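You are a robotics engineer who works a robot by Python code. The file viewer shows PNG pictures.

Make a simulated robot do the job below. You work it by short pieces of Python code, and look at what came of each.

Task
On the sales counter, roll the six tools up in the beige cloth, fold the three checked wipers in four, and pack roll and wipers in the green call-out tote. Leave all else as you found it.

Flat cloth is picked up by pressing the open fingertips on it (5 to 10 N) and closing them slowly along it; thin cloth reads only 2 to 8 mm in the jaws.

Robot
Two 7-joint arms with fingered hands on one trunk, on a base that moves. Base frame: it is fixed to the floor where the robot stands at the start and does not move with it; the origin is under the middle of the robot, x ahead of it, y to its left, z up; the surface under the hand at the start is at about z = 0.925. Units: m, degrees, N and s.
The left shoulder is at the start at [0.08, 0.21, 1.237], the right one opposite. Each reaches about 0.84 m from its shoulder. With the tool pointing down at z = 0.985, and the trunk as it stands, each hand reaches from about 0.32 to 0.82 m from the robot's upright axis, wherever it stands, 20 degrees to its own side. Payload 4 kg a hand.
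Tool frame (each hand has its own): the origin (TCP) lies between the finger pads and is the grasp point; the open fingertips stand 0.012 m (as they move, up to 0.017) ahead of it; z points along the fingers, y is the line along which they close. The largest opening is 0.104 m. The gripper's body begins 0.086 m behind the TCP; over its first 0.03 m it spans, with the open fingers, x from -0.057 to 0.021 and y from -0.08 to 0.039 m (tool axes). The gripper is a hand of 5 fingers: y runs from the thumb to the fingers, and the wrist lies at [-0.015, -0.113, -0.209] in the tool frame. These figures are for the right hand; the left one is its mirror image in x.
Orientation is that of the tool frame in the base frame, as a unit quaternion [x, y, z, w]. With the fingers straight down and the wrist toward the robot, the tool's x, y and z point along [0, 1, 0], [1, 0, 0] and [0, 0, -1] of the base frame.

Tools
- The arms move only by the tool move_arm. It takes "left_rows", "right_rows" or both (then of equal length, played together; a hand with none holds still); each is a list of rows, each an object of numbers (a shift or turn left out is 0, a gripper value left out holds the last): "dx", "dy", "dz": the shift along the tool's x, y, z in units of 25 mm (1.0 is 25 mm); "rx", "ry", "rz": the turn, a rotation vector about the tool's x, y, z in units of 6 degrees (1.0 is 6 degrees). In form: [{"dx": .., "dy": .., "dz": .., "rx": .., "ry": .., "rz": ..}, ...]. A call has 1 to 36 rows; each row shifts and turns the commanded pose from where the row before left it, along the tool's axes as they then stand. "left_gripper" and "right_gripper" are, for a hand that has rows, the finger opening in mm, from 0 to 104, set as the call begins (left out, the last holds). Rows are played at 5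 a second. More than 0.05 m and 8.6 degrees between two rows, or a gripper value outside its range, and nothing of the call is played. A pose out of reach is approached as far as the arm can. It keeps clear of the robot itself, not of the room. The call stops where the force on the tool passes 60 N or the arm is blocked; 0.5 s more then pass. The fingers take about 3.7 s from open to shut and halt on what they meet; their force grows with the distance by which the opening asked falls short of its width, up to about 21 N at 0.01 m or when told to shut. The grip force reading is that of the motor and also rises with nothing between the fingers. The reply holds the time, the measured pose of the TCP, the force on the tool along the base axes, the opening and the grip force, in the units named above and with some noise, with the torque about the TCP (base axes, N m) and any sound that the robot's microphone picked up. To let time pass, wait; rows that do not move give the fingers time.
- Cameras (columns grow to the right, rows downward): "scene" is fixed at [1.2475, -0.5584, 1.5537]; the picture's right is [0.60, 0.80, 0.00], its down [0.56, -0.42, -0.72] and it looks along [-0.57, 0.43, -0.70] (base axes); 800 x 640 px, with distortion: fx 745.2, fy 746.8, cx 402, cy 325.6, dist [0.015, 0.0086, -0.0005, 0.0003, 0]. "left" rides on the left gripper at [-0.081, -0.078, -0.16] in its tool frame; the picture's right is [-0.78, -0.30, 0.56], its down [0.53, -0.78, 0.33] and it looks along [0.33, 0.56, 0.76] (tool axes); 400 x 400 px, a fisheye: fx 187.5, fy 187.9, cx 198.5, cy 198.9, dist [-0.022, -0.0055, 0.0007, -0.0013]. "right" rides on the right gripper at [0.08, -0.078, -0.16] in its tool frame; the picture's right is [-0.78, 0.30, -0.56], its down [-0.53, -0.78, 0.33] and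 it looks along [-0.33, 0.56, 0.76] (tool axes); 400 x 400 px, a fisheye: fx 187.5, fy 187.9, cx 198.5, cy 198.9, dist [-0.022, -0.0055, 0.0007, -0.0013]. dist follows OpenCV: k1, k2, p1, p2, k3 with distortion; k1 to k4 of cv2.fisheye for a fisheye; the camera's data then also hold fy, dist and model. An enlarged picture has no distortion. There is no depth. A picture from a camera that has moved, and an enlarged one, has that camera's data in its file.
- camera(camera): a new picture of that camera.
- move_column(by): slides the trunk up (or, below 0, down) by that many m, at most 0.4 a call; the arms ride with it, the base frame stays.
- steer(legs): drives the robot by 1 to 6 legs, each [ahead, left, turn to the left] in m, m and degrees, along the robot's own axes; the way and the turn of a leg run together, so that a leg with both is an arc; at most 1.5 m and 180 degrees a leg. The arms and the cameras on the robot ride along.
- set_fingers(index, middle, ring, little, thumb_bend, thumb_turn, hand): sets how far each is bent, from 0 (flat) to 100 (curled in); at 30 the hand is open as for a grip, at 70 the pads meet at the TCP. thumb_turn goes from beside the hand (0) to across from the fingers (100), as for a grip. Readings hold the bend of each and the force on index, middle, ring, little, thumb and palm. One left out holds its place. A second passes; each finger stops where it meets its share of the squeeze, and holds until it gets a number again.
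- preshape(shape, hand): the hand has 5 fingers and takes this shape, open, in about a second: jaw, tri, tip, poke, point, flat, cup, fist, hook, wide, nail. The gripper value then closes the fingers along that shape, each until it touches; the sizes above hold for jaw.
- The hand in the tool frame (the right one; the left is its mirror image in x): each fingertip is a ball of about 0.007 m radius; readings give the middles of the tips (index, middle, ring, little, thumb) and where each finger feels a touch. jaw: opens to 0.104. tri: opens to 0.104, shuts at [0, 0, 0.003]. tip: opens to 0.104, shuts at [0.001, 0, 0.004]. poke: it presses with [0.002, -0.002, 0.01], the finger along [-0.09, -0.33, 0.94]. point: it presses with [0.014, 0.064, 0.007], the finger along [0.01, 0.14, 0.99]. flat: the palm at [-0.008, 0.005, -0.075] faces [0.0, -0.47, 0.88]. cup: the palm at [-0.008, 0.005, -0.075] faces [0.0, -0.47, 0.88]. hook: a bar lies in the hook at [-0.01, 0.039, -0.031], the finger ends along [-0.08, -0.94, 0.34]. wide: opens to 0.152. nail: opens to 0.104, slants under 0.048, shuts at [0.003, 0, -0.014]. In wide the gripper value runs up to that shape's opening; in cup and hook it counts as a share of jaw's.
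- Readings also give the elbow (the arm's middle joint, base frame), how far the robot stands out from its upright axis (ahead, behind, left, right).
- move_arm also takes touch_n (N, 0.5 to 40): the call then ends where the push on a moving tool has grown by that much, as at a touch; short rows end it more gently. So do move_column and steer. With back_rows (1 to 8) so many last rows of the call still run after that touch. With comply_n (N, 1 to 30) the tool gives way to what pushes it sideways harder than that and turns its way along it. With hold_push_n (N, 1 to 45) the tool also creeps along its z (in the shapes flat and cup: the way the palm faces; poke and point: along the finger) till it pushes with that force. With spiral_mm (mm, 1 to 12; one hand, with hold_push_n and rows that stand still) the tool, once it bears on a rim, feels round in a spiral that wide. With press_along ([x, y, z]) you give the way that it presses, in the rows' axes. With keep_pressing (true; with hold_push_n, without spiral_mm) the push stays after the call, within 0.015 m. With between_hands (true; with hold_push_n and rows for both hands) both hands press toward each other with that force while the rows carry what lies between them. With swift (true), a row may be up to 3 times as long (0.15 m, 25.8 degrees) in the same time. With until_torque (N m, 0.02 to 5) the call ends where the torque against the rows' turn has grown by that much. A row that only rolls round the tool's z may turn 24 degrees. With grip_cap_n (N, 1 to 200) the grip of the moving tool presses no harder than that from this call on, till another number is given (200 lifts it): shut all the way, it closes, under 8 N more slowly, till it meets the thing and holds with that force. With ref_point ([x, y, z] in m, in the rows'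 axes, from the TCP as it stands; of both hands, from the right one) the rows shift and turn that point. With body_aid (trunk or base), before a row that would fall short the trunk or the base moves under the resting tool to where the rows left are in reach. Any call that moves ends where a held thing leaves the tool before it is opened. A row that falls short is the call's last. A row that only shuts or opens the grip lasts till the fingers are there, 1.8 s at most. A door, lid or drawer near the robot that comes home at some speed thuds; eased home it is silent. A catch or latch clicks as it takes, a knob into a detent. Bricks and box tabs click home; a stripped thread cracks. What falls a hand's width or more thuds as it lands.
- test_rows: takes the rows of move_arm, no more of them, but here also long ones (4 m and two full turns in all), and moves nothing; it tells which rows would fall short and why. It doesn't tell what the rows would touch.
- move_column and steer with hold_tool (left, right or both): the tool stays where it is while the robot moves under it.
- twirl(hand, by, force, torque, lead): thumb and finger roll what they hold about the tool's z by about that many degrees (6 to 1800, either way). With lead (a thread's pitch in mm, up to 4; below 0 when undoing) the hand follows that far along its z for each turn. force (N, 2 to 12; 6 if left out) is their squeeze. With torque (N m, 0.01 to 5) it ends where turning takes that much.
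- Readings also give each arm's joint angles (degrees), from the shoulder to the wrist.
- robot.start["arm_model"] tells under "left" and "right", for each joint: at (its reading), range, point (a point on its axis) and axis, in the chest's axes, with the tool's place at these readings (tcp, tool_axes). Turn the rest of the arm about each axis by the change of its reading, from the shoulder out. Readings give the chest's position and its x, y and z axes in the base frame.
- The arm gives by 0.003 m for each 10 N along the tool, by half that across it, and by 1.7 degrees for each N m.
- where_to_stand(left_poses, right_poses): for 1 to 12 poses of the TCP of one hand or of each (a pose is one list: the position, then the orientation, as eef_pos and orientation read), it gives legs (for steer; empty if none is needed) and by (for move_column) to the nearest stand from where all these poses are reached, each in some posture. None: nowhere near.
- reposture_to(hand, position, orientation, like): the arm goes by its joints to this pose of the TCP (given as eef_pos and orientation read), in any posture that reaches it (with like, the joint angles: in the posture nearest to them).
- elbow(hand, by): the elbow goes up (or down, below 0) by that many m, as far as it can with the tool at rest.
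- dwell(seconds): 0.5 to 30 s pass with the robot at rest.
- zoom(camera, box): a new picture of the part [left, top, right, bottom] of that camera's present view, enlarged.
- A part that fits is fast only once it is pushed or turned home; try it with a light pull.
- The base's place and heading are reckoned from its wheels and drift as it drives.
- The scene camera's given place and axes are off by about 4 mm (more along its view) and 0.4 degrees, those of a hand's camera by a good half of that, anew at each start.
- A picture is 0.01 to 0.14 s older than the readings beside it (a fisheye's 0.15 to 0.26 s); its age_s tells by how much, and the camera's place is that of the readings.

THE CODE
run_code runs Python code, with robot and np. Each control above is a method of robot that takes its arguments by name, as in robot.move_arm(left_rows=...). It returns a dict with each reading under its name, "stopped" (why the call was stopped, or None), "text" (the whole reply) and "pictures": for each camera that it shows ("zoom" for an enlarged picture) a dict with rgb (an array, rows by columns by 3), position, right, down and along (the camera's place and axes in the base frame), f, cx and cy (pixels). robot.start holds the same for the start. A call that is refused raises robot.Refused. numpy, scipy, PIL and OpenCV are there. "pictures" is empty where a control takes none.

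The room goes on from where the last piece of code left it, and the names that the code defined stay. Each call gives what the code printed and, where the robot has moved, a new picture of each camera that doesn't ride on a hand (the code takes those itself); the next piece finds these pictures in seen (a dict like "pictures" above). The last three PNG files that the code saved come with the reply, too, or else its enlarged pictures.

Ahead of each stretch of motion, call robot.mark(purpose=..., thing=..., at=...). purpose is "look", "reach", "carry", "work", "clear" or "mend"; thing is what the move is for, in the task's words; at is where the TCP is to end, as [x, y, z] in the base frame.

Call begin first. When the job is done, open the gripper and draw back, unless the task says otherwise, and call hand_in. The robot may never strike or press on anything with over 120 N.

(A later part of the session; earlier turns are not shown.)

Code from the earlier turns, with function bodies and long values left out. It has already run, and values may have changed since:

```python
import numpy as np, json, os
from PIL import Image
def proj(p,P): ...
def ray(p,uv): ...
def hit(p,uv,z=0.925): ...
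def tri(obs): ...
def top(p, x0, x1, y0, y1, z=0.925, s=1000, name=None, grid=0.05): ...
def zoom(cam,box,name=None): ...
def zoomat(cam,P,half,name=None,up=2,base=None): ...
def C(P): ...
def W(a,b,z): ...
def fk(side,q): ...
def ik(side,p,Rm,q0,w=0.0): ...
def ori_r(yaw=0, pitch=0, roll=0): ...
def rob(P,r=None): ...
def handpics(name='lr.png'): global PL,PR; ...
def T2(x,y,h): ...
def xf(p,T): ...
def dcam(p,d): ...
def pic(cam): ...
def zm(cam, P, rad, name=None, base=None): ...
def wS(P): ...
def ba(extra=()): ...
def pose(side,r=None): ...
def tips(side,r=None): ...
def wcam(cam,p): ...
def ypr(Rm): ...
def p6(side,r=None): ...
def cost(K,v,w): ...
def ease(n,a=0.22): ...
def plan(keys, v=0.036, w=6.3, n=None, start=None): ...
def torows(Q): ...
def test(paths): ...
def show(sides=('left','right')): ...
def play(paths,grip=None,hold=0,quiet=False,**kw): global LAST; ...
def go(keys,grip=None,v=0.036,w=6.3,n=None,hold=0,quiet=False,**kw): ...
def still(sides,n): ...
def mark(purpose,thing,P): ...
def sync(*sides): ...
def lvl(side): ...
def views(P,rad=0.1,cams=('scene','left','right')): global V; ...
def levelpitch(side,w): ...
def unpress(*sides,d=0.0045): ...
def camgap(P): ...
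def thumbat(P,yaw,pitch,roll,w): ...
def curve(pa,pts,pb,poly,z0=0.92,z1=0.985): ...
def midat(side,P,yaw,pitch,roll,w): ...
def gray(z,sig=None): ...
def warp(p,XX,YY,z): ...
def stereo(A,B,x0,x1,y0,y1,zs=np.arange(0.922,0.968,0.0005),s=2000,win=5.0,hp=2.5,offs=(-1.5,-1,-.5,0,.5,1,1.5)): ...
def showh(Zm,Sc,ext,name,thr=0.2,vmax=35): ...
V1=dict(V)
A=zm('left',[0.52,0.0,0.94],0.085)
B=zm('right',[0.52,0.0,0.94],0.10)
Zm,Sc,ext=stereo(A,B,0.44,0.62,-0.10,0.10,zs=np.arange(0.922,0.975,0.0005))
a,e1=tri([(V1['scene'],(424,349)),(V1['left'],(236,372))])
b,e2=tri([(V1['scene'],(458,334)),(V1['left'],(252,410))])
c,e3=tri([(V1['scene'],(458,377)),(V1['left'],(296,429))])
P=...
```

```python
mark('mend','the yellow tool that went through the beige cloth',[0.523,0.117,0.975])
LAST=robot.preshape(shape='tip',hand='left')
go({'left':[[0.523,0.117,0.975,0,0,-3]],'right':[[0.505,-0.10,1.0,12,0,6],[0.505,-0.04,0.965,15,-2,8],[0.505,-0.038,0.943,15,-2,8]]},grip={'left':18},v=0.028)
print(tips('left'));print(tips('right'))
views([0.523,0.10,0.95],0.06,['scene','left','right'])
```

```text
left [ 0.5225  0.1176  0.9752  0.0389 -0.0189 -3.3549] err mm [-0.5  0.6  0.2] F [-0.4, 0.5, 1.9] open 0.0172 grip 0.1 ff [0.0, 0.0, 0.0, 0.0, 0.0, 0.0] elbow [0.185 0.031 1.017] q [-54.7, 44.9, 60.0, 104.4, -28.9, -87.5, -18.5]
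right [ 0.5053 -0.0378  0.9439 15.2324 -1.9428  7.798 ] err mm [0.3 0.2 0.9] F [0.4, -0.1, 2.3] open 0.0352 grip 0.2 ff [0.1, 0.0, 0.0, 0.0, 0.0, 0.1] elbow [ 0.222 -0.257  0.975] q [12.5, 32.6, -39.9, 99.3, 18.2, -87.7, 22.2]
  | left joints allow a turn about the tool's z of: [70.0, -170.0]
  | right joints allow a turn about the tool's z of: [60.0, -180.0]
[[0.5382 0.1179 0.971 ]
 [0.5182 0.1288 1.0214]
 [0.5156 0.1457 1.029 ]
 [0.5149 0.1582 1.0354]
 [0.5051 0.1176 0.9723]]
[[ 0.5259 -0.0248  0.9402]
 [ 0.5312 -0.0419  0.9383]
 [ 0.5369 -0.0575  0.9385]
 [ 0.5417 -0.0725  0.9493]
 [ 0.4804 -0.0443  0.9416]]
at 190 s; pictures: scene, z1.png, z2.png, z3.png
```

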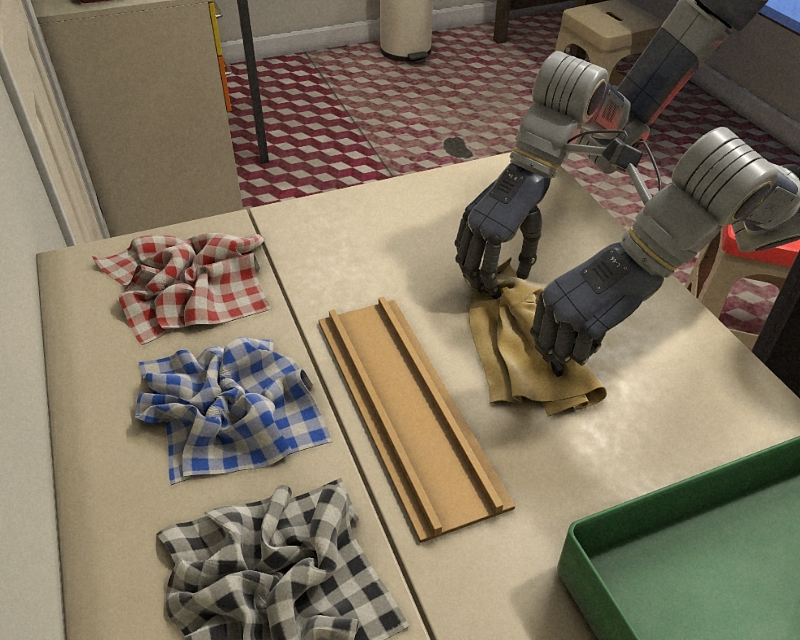

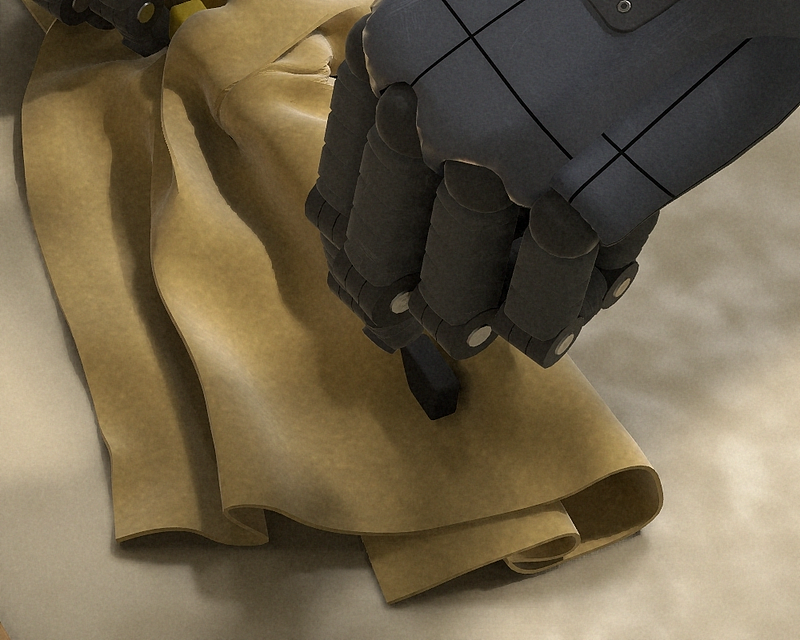

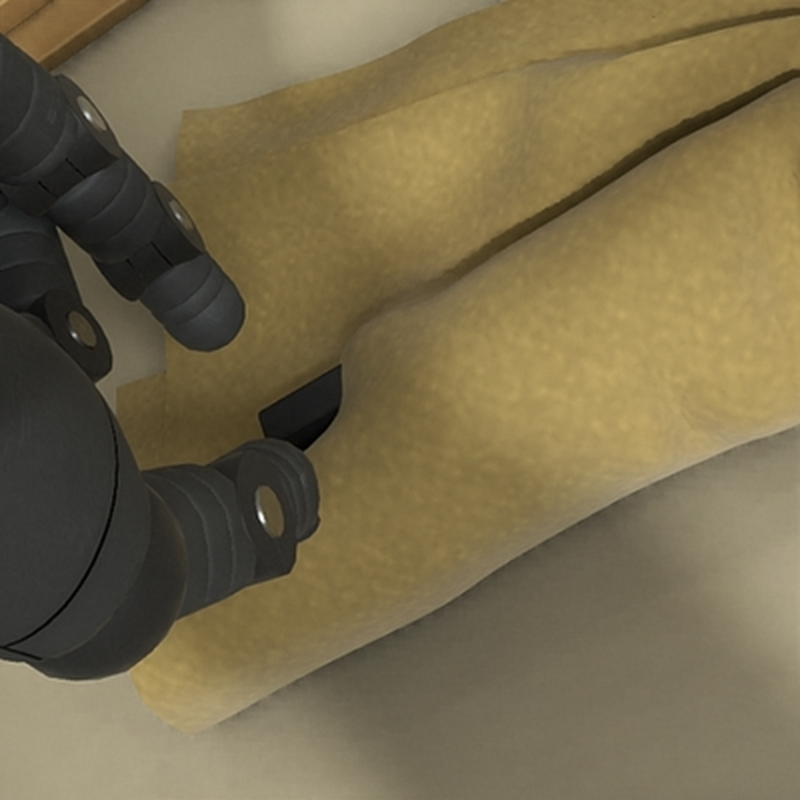

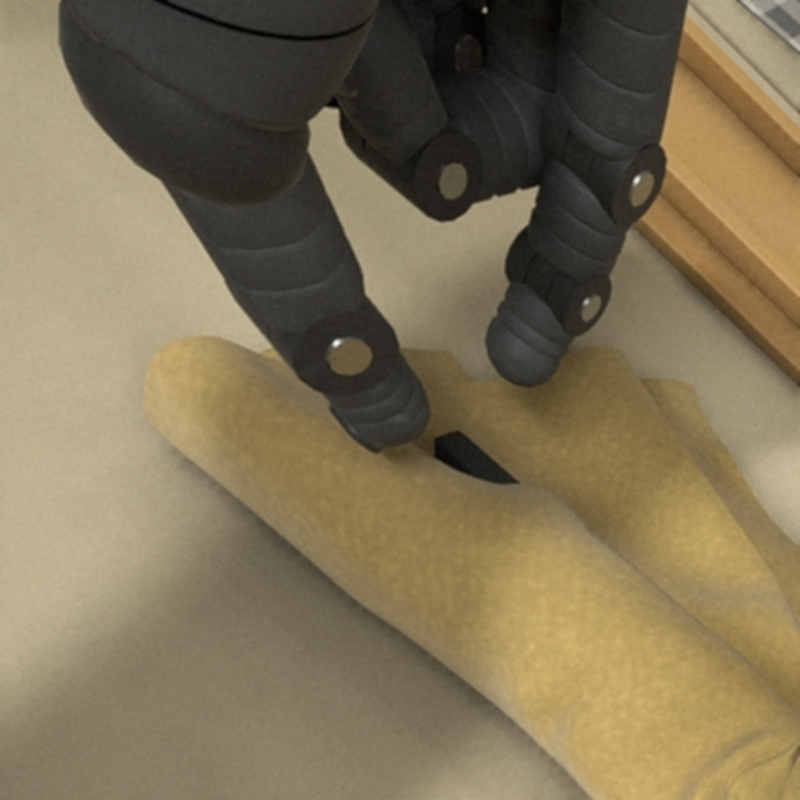

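```python
print(tri([(V['scene'],(427,398)),(V['left'],(259,414)),(V['right'],(457,431))]))
mark('mend','the beige cloth (pin it)',[0.505,-0.038,0.94])
play(still(['right'],5),hold_push_n=5,keep_pressing=True)
print(tips('right'))
views([0.523,0.11,0.95],0.05,['scene','left','right'])
```

```text
(array([0.5276, 0.1233, 0.9474]), [0.0011052096181206079, 0.0011295340296285253, 0.0009729579203325518])
right [ 0.505  -0.0375  0.9413 15.2324 -1.9428  7.798 ] err mm [ 0.   0.5 -1.7] F [0.8, -2.3, 4.5] open 0.033 grip 0.1 ff [0.1, 0.0, 0.0, 0.1, 0.0, 0.0] elbow [ 0.22  -0.257  0.974] q [12.5, 32.1, -40.0, 99.3, 17.9, -87.2, 22.0]
  | right joints allow a turn about the tool's z of: [60.0, -180.0]
[[ 0.5268 -0.0251  0.937 ]
 [ 0.5309 -0.0416  0.9357]
 [ 0.5366 -0.0573  0.9359]
 [ 0.5414 -0.0722  0.9467]
 [ 0.4802 -0.0441  0.939 ]]
at 192 s; pictures: scene, z1.png, z2.png, z3.png
```

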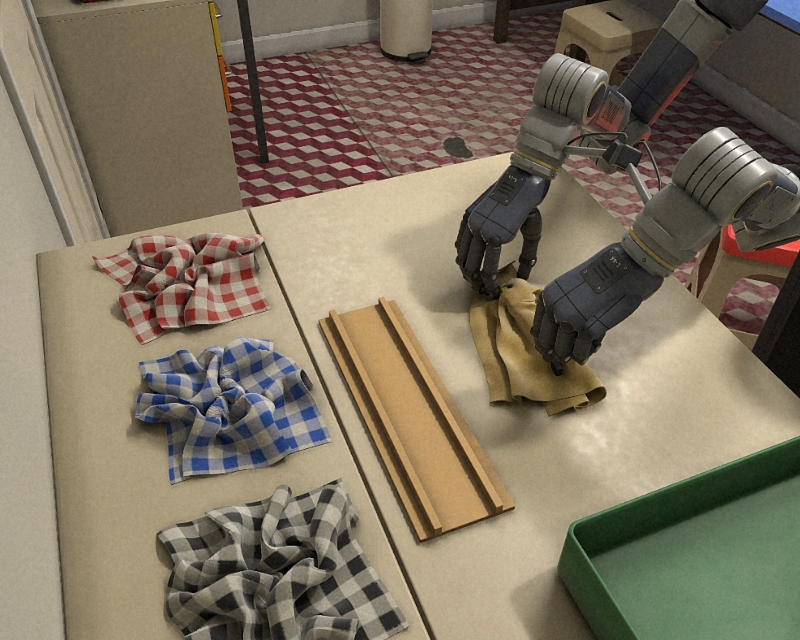

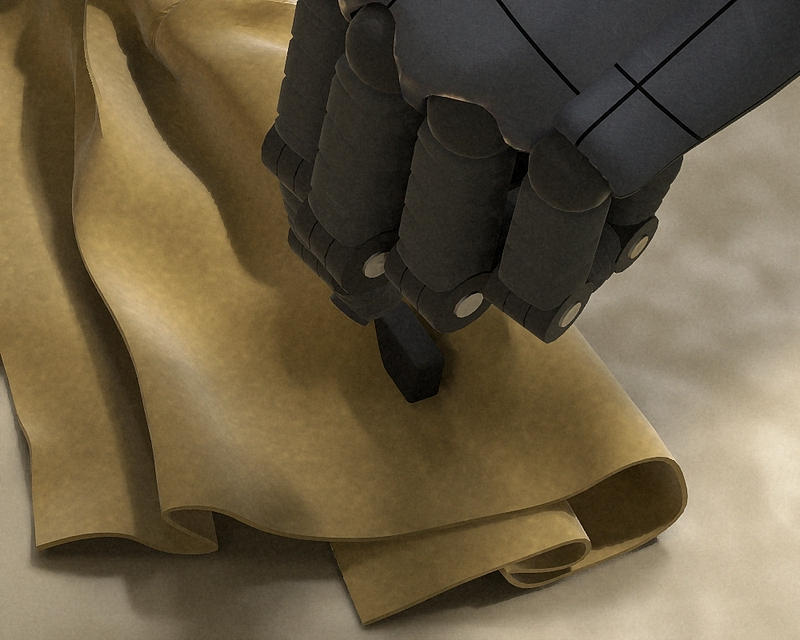

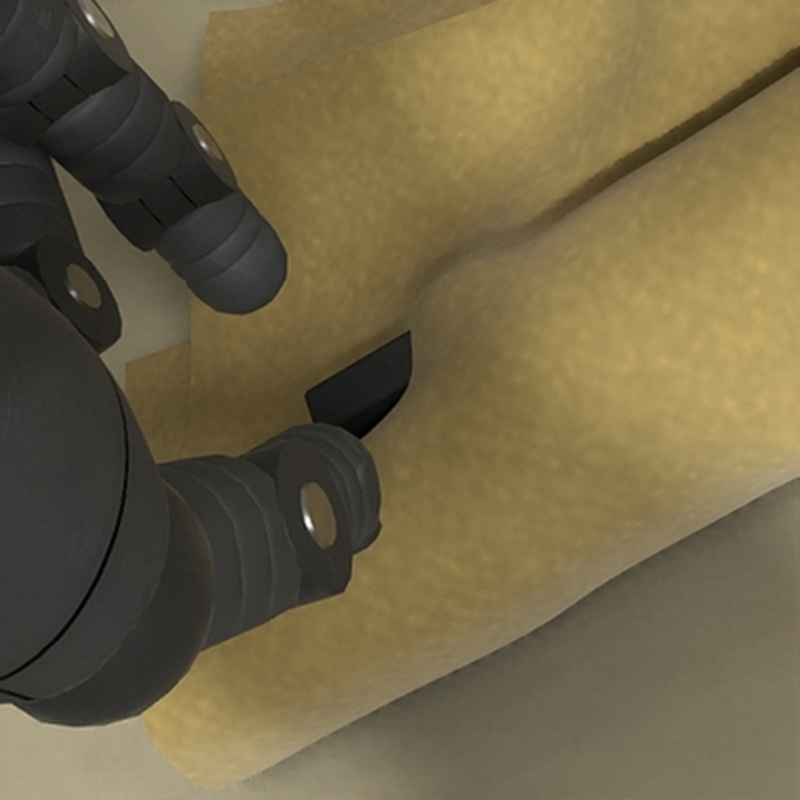

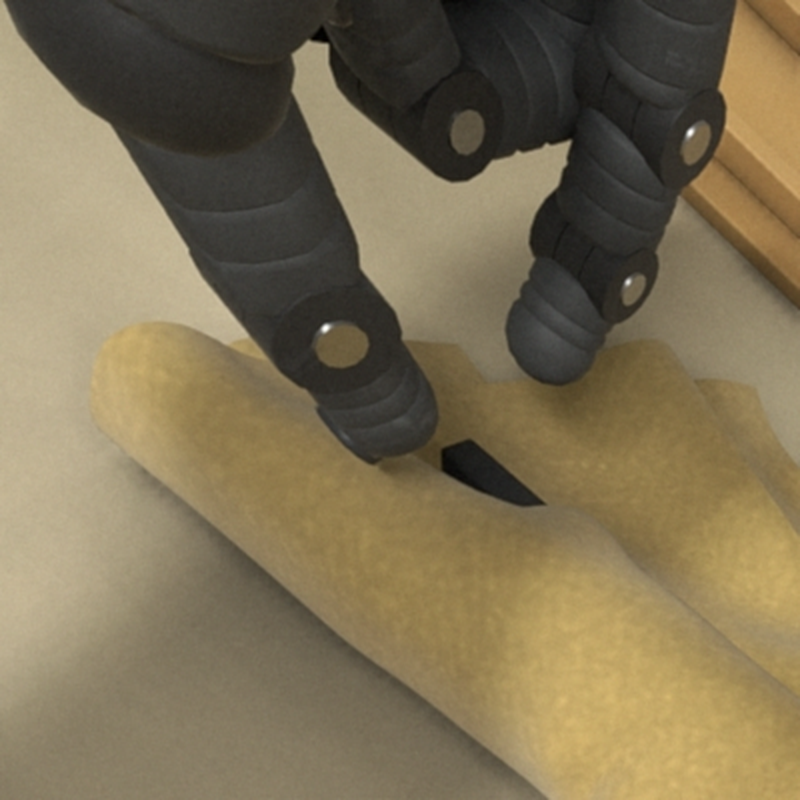

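```python
mark('mend','the yellow tool that went through the beige cloth',[0.5245,0.117,0.949])
go({'left':[[0.5248,0.1165,0.9485,0,1,-3]]},v=0.012)
print(tips('left')[[0,4]])
views([0.523,0.11,0.945],0.04,['scene','left','right'])
```

```text
left [ 0.5246  0.1162  0.9482 -0.0532  0.764  -3.1352] err mm [-0.2 -0.3 -0.3] F [-0.3, 1.1, 1.1] open 0.0205 grip 0.7 ff [0.0, 0.0, 0.0, 0.1, 0.0, 0.1] elbow [0.167 0.038 1.005] q [-57.4, 41.1, 63.4, 103.2, -26.2, -82.2, -17.2]
  | left joints allow a turn about the tool's z of: [80.0, -180.0]
[[0.5404 0.1165 0.9442]
 [0.5076 0.1177 0.9466]]
at 194 s; pictures: scene, z1.png, z2.png, z3.png
```

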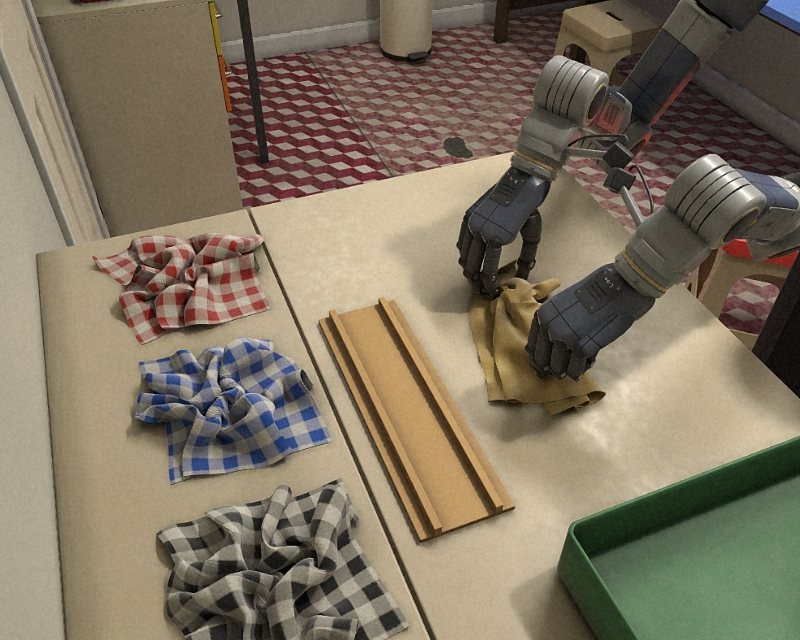

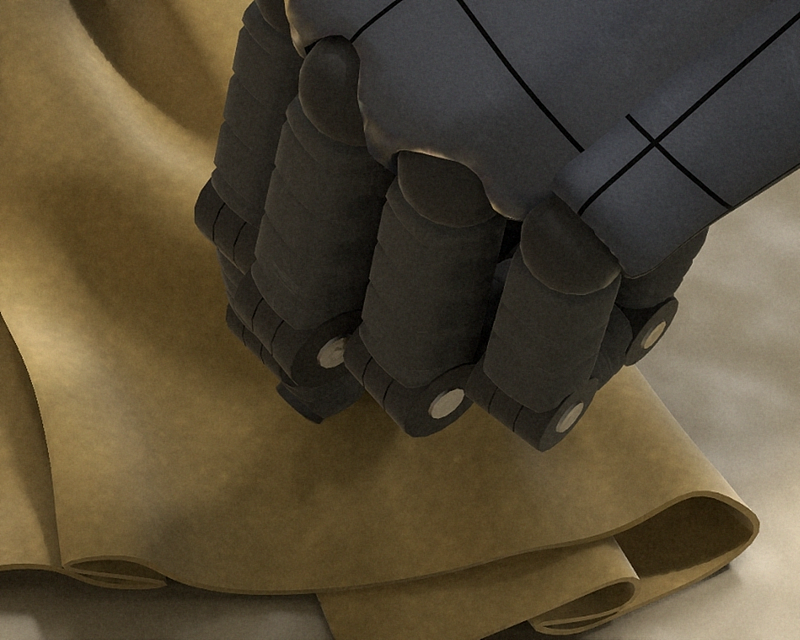

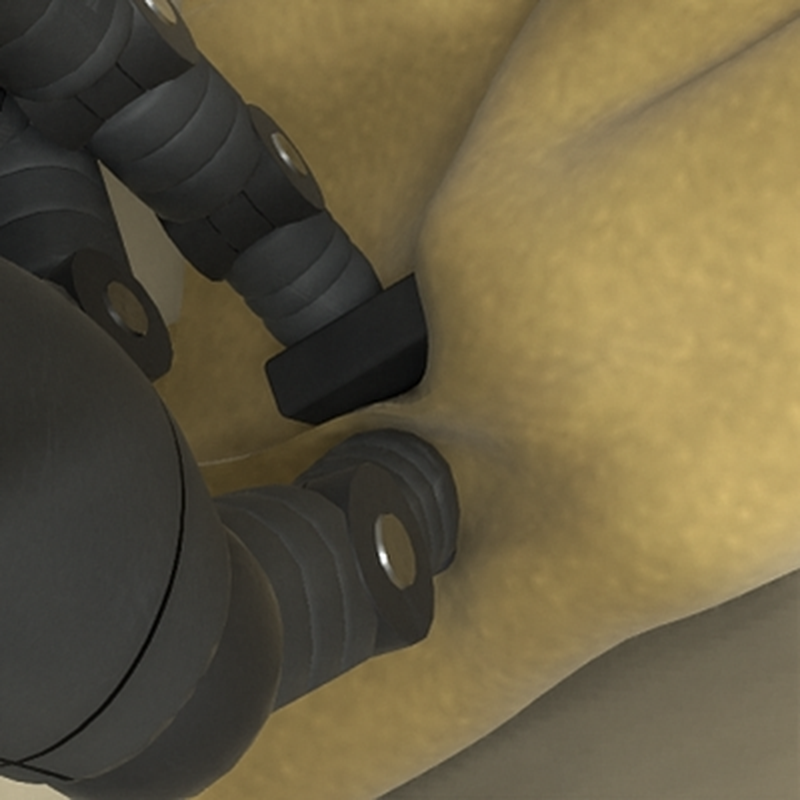

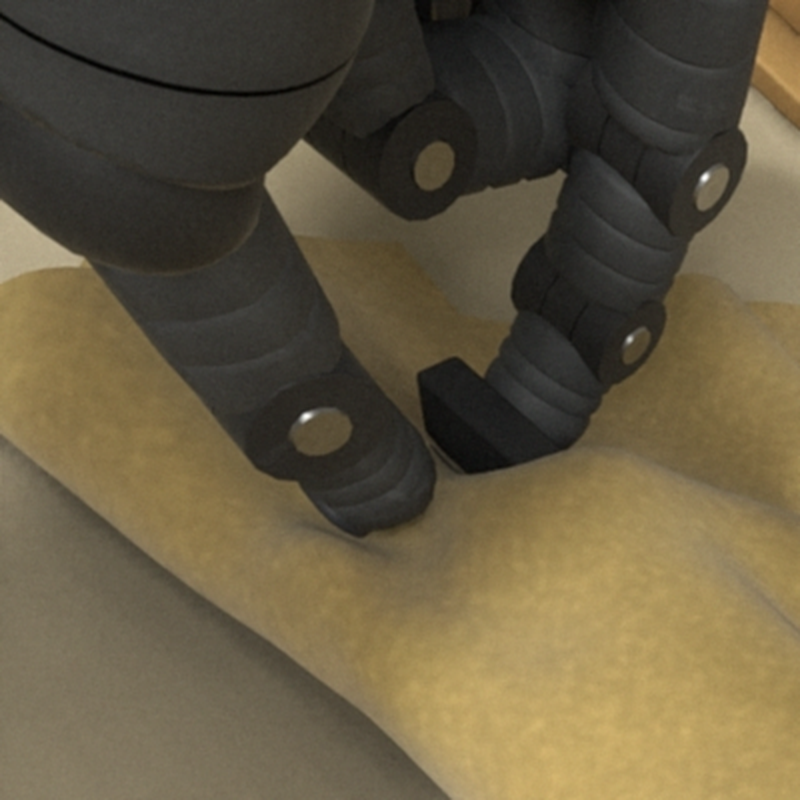

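```python
print(tri([(V['left'],(266,364)),(V['right'],(457,357))]))
print(tri([(V['left'],(281,417)),(V['right'],(419,374))]))
print(tri([(V['left'],(415,274)),(V['right'],(562,452))]))
for c in ['left','right']: print(proj(V[c],tips('left')[[0,4]]))
views([0.52,0.04,0.945],0.09,['scene','left','right'])
```

```text
(array([0.5271, 0.1192, 0.9547]), [0.0005002364217809878, 0.0005002364217807332])
(array([0.5215, 0.1198, 0.9537]), [0.0006714421016571714, 0.0006714421016570647])
(array([0.5249, 0.0984, 0.9588]), [0.0001504039822846697, 0.00015040398228455054])
[[300.8135 270.7167]
 [371.2333 534.7831]]
[[544.9242 396.7524]
 [336.0287 465.436 ]]
at 195 s; pictures: z1.png, z2.png, z3.png
```

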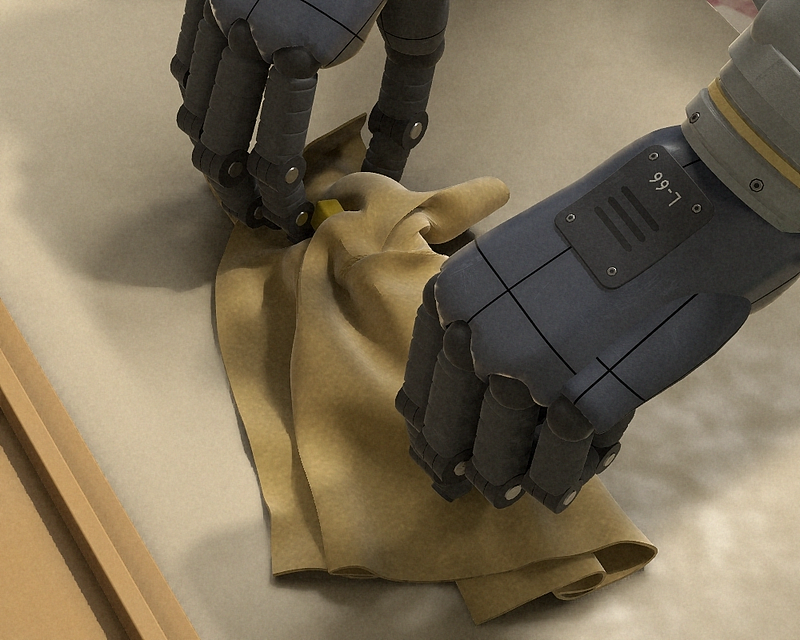

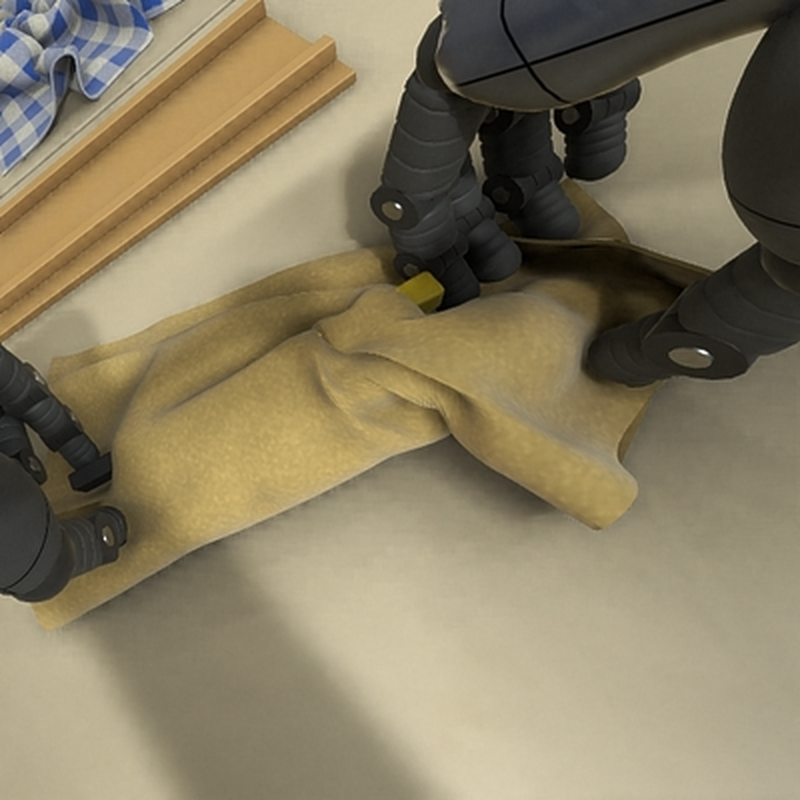

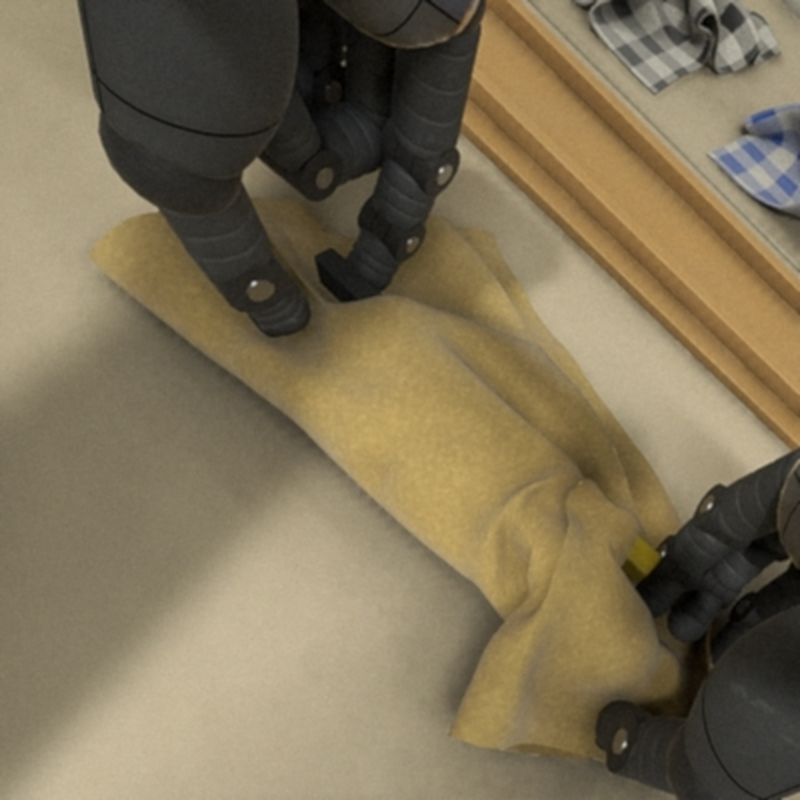

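```python
go({'left':[[0.525,0.1115,0.952,0,1,-3]]},n=2,quiet=True)
play(still(['left'],5),grip={'left':0},grip_cap_n=10)
print(tips('left')[[0,4]])
views([0.523,0.11,0.948],0.04,['left','right'])
```

```text
left [ 0.5246  0.1121  0.9518  0.0633  0.8746 -3.1214] err mm [-0.4  0.6 -0.2] F [3.2, 0.6, 0.5] open 0.0 grip 10.1 ff [10.5, 0.0, 0.1, 0.0, 3.3, 0.1] elbow [0.168 0.036 1.006] q [-57.6, 41.7, 62.8, 103.1, -27.1, -82.5, -16.6]
  | left_touch: [[-0.0014, 0.0053, 0.0057], -, -, -, [0.0008, -0.0018, 0.005]]
  | right_touch: [[0.0126, 0.0317, -0.009], -, -, -, -]
  | left joints allow a turn about the tool's z of: [80.0, -170.0]
[[0.5347 0.1113 0.9476]
 [0.518  0.1128 0.948 ]]
at 199 s; pictures: scene, z1.png, z2.png
```

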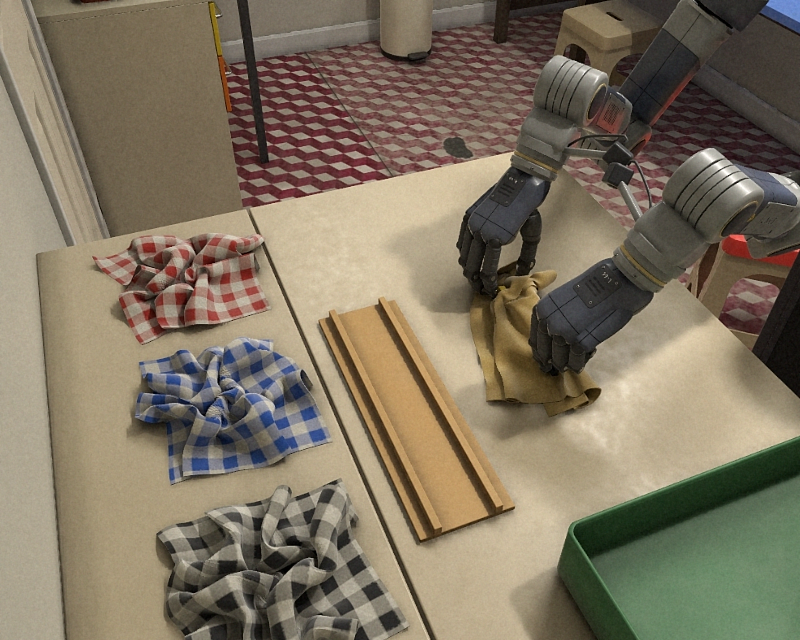

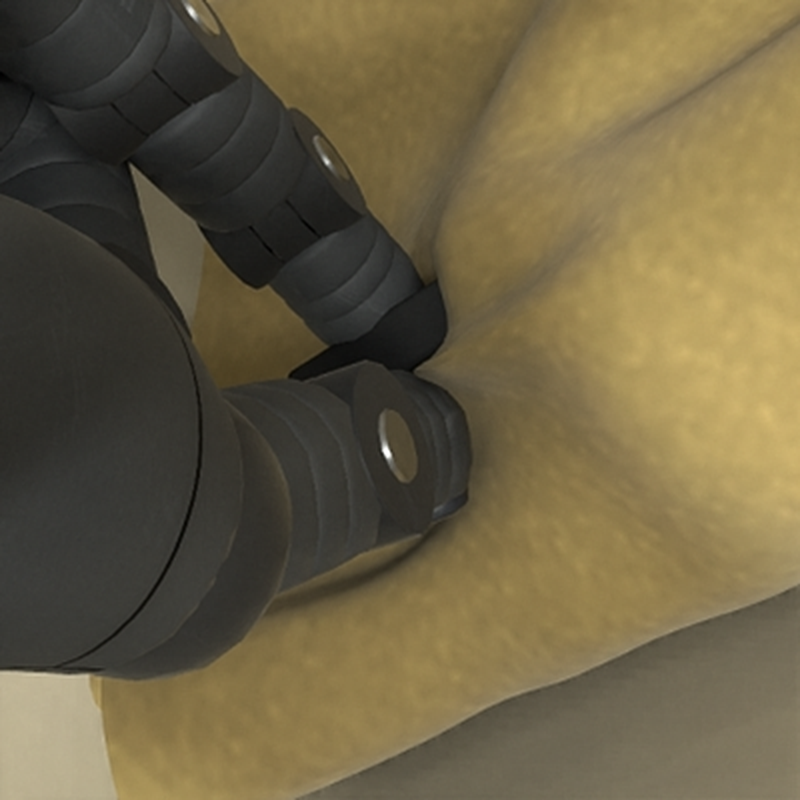

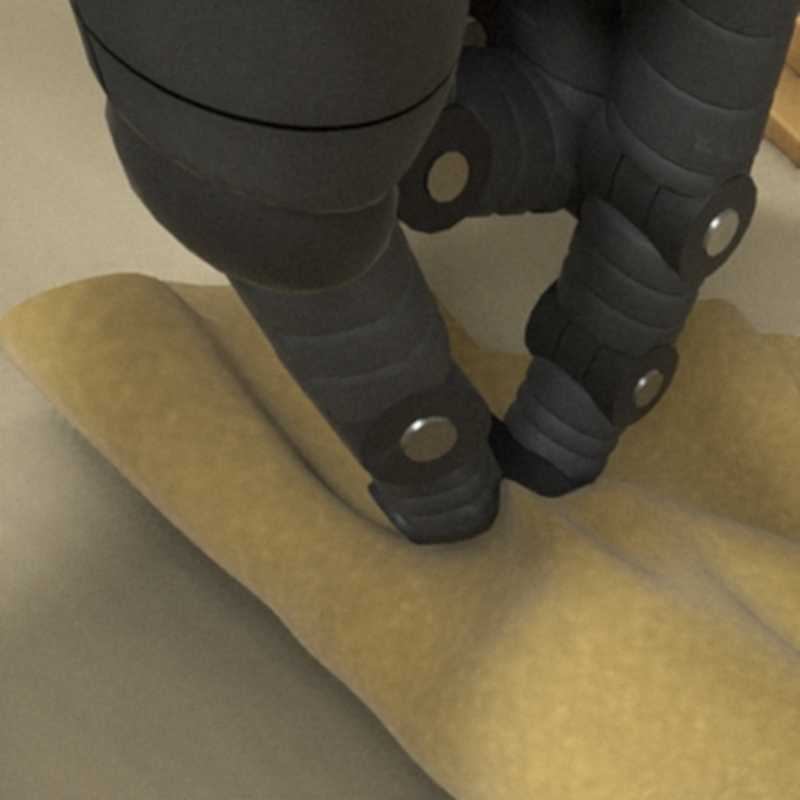

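```python
mark('mend','the yellow tool that went through the beige cloth',[0.525,0.134,0.955])
go({'left':[[0.525,0.133,0.955,0,1,-3]]},n=6)
show(['right'])
views([0.52,0.05,0.945],0.10,['scene','left','right'])
```

```text
left [ 0.5249  0.133   0.9547 -0.0502  0.8775 -3.1201] err mm [-0.1  0.  -0.3] F [-2.0, 0.0, -0.7] open 0.0 grip 10.3 ff [10.5, 0.0, 0.1, 0.0, 10.0, 0.0] elbow [0.178 0.041 1.006] q [-54.4, 41.7, 63.0, 104.1, -25.1, -84.1, -20.0]
  | left_touch: [[-0.002, 0.0061, 0.0039], -, -, -, [0.0013, -0.0011, 0.002]]
  | left joints allow a turn about the tool's z of: [70.0, -180.0]
right [ 0.505  -0.037   0.9393 15.2151 -1.7145  7.6832] err mm [-0.   1.  -3.7] F [-2.5, -2.5, 4.6] open 0.0328 grip 0.3 ff [0.0, 0.0, 0.0, 0.0, 0.0, 0.1] elbow [ 0.218 -0.256  0.973] q [12.6, 31.7, -40.1, 99.3, 17.5, -86.7, 21.9]
  | left_touch: [[-0.002, 0.0061, 0.0039], -, -, -, [0.0013, -0.0011, 0.002]]
  | left joints allow a turn about the tool's z of: [70.0, -180.0]
at 201 s; pictures: scene, z1.png, z2.png, z3.png
```

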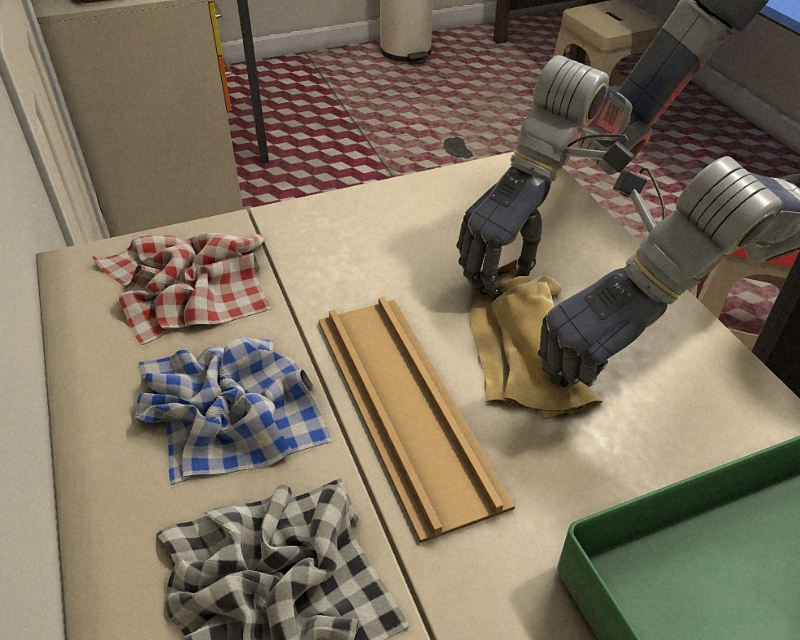

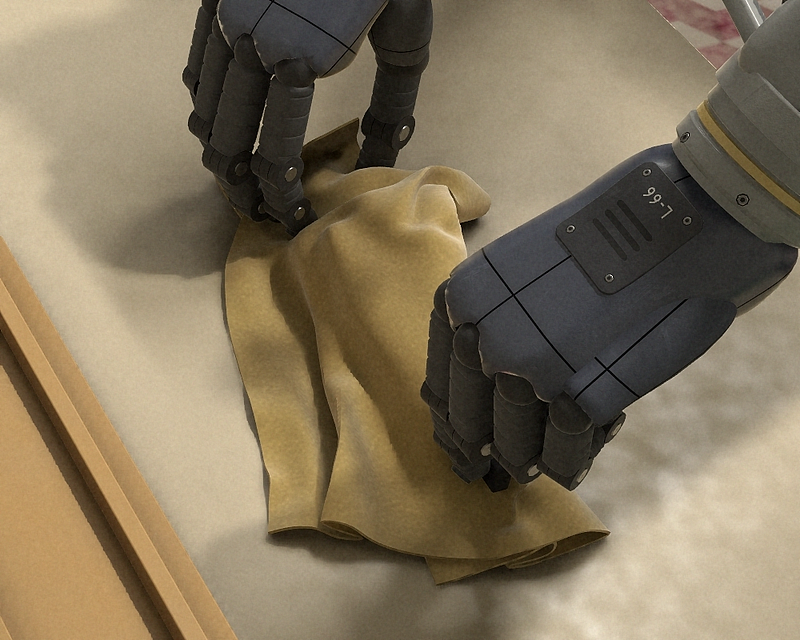

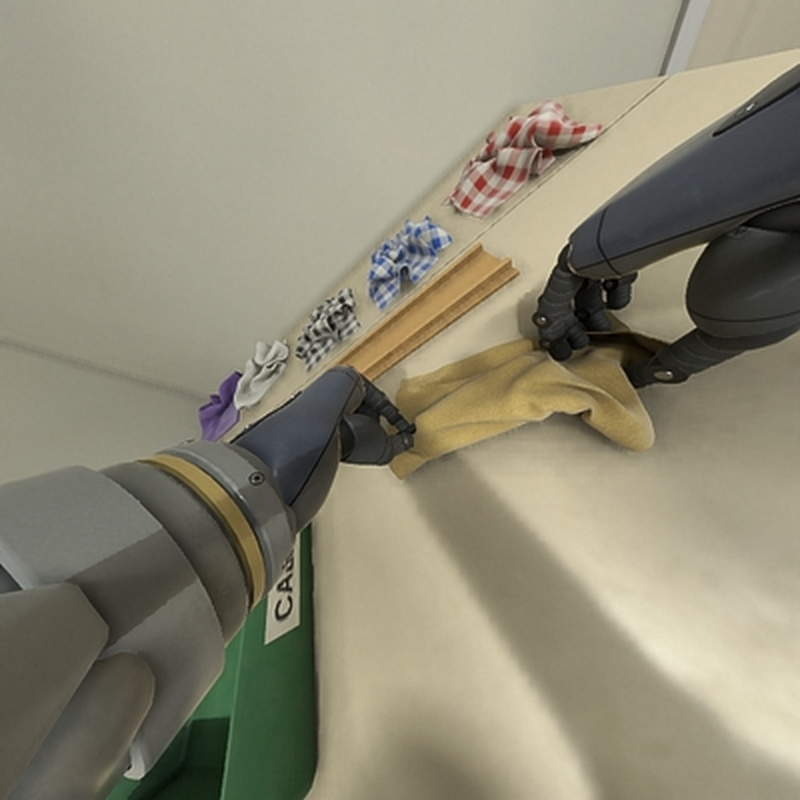

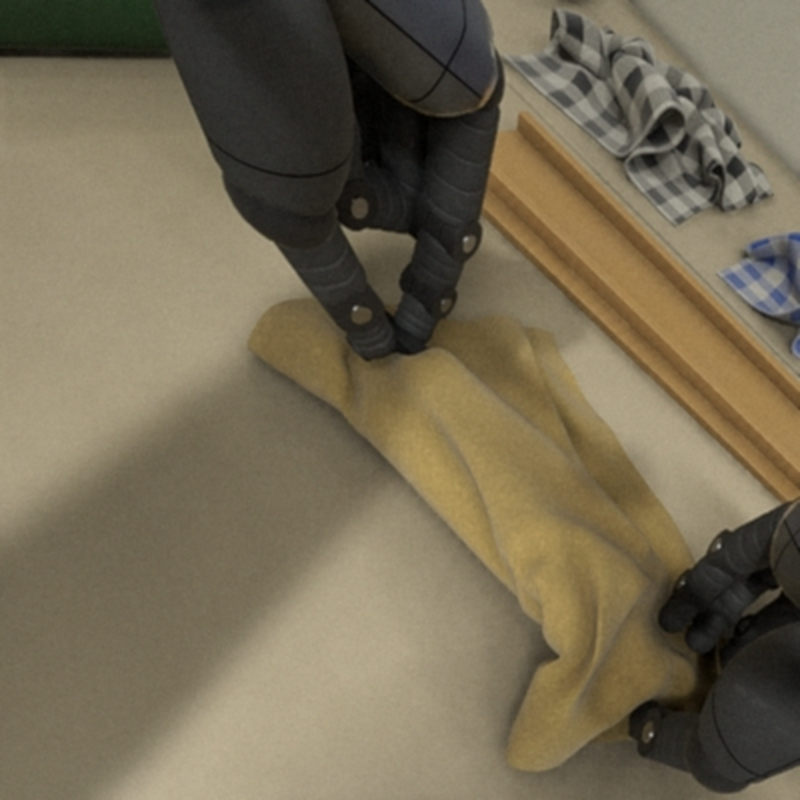

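```python
mark('mend','the yellow tool that went through the beige cloth',[0.525,0.18,0.968])
go({'left':[[0.525,0.18,0.968,0,1,3]]},n=9)
views([0.52,0.12,0.945],0.075,['scene','right'])
```

```text
left [ 0.5244  0.1801  0.9677 -0.0949  0.9315  2.5522] err mm [-0.6  0.1 -0.3] F [-0.6, -0.4, 1.8] open 0.0 grip 9.5 ff [10.5, 0.1, 0.0, 0.0, 10.3, 0.0] elbow [0.196 0.052 1.007] q [-48.2, 42.1, 59.9, 105.6, -27.0, -86.6, -26.4]
  | left_touch: [[0.0, 0.0059, 0.0039], -, -, -, [0.0006, -0.0001, 0.0027]]
  | left joints allow a turn about the tool's z of: [60.0, -180.0]
at 203 s; pictures: scene, z1.png, z2.png
```

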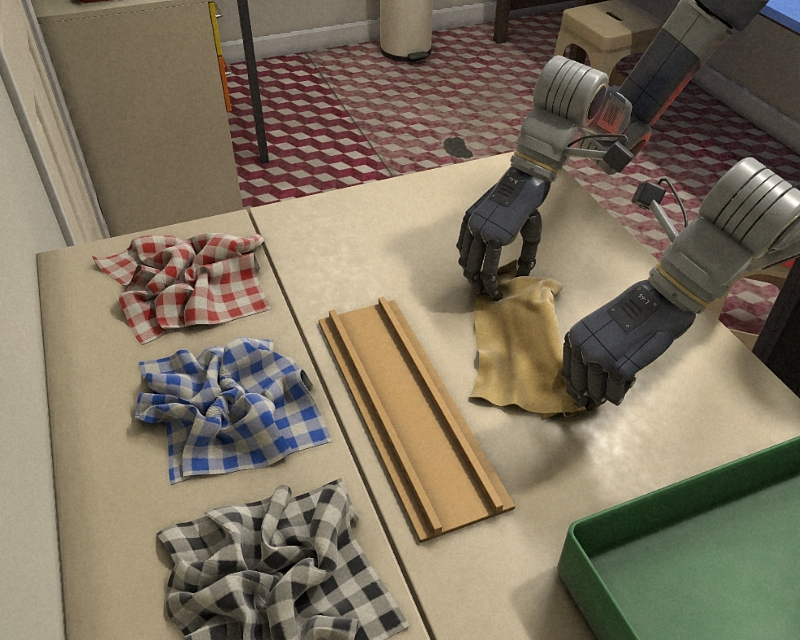

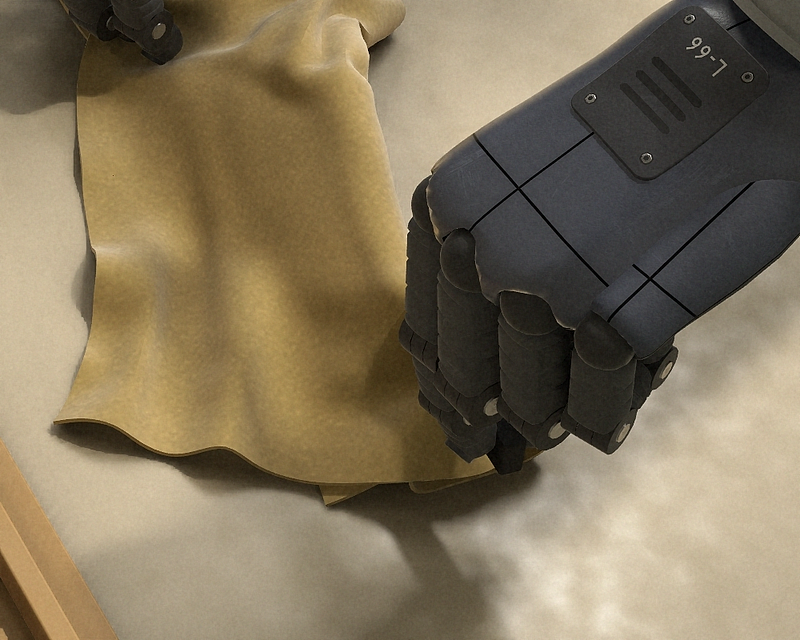

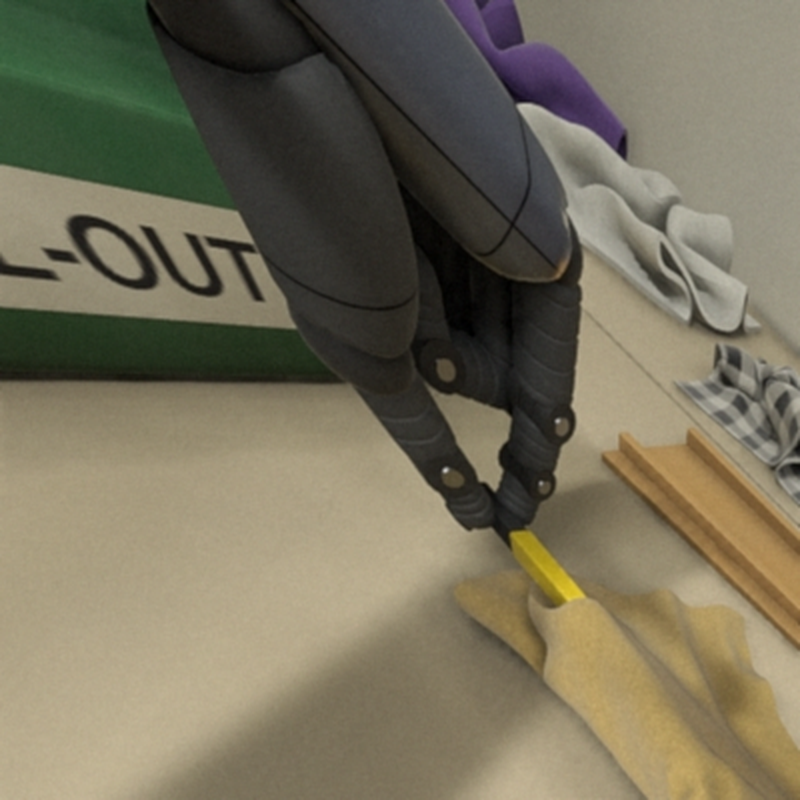

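```python
mark('mend','the yellow tool that went through the beige cloth',[0.525,0.272,1.02])
go({'left':[[0.525,0.225,0.988,0,1,9],[0.525,0.272,1.02,0,1,14]]},n=12)
views([0.52,0.16,0.96],0.10,['scene','left','right'])
```

```text
left [ 0.5245  0.2727  1.0192 -0.0798  1.0463 13.9306] err mm [-0.5  0.7 -0.8] F [-0.7, 1.3, 1.5] open 0.0 grip 9.7 ff [10.4, 0.0, 0.2, 0.0, 10.5, 0.1] elbow [0.249 0.07  1.029] q [-35.0, 48.6, 53.6, 106.8, -33.5, -90.8, -42.0]
  | left_touch: [[0.0007, 0.006, 0.0043], -, -, -, [0.0011, 0.0004, 0.0029]]
  | left joints allow a turn about the tool's z of: [150.0, -190.0]
at 207 s; pictures: scene, z1.png, z2.png, z3.png
```

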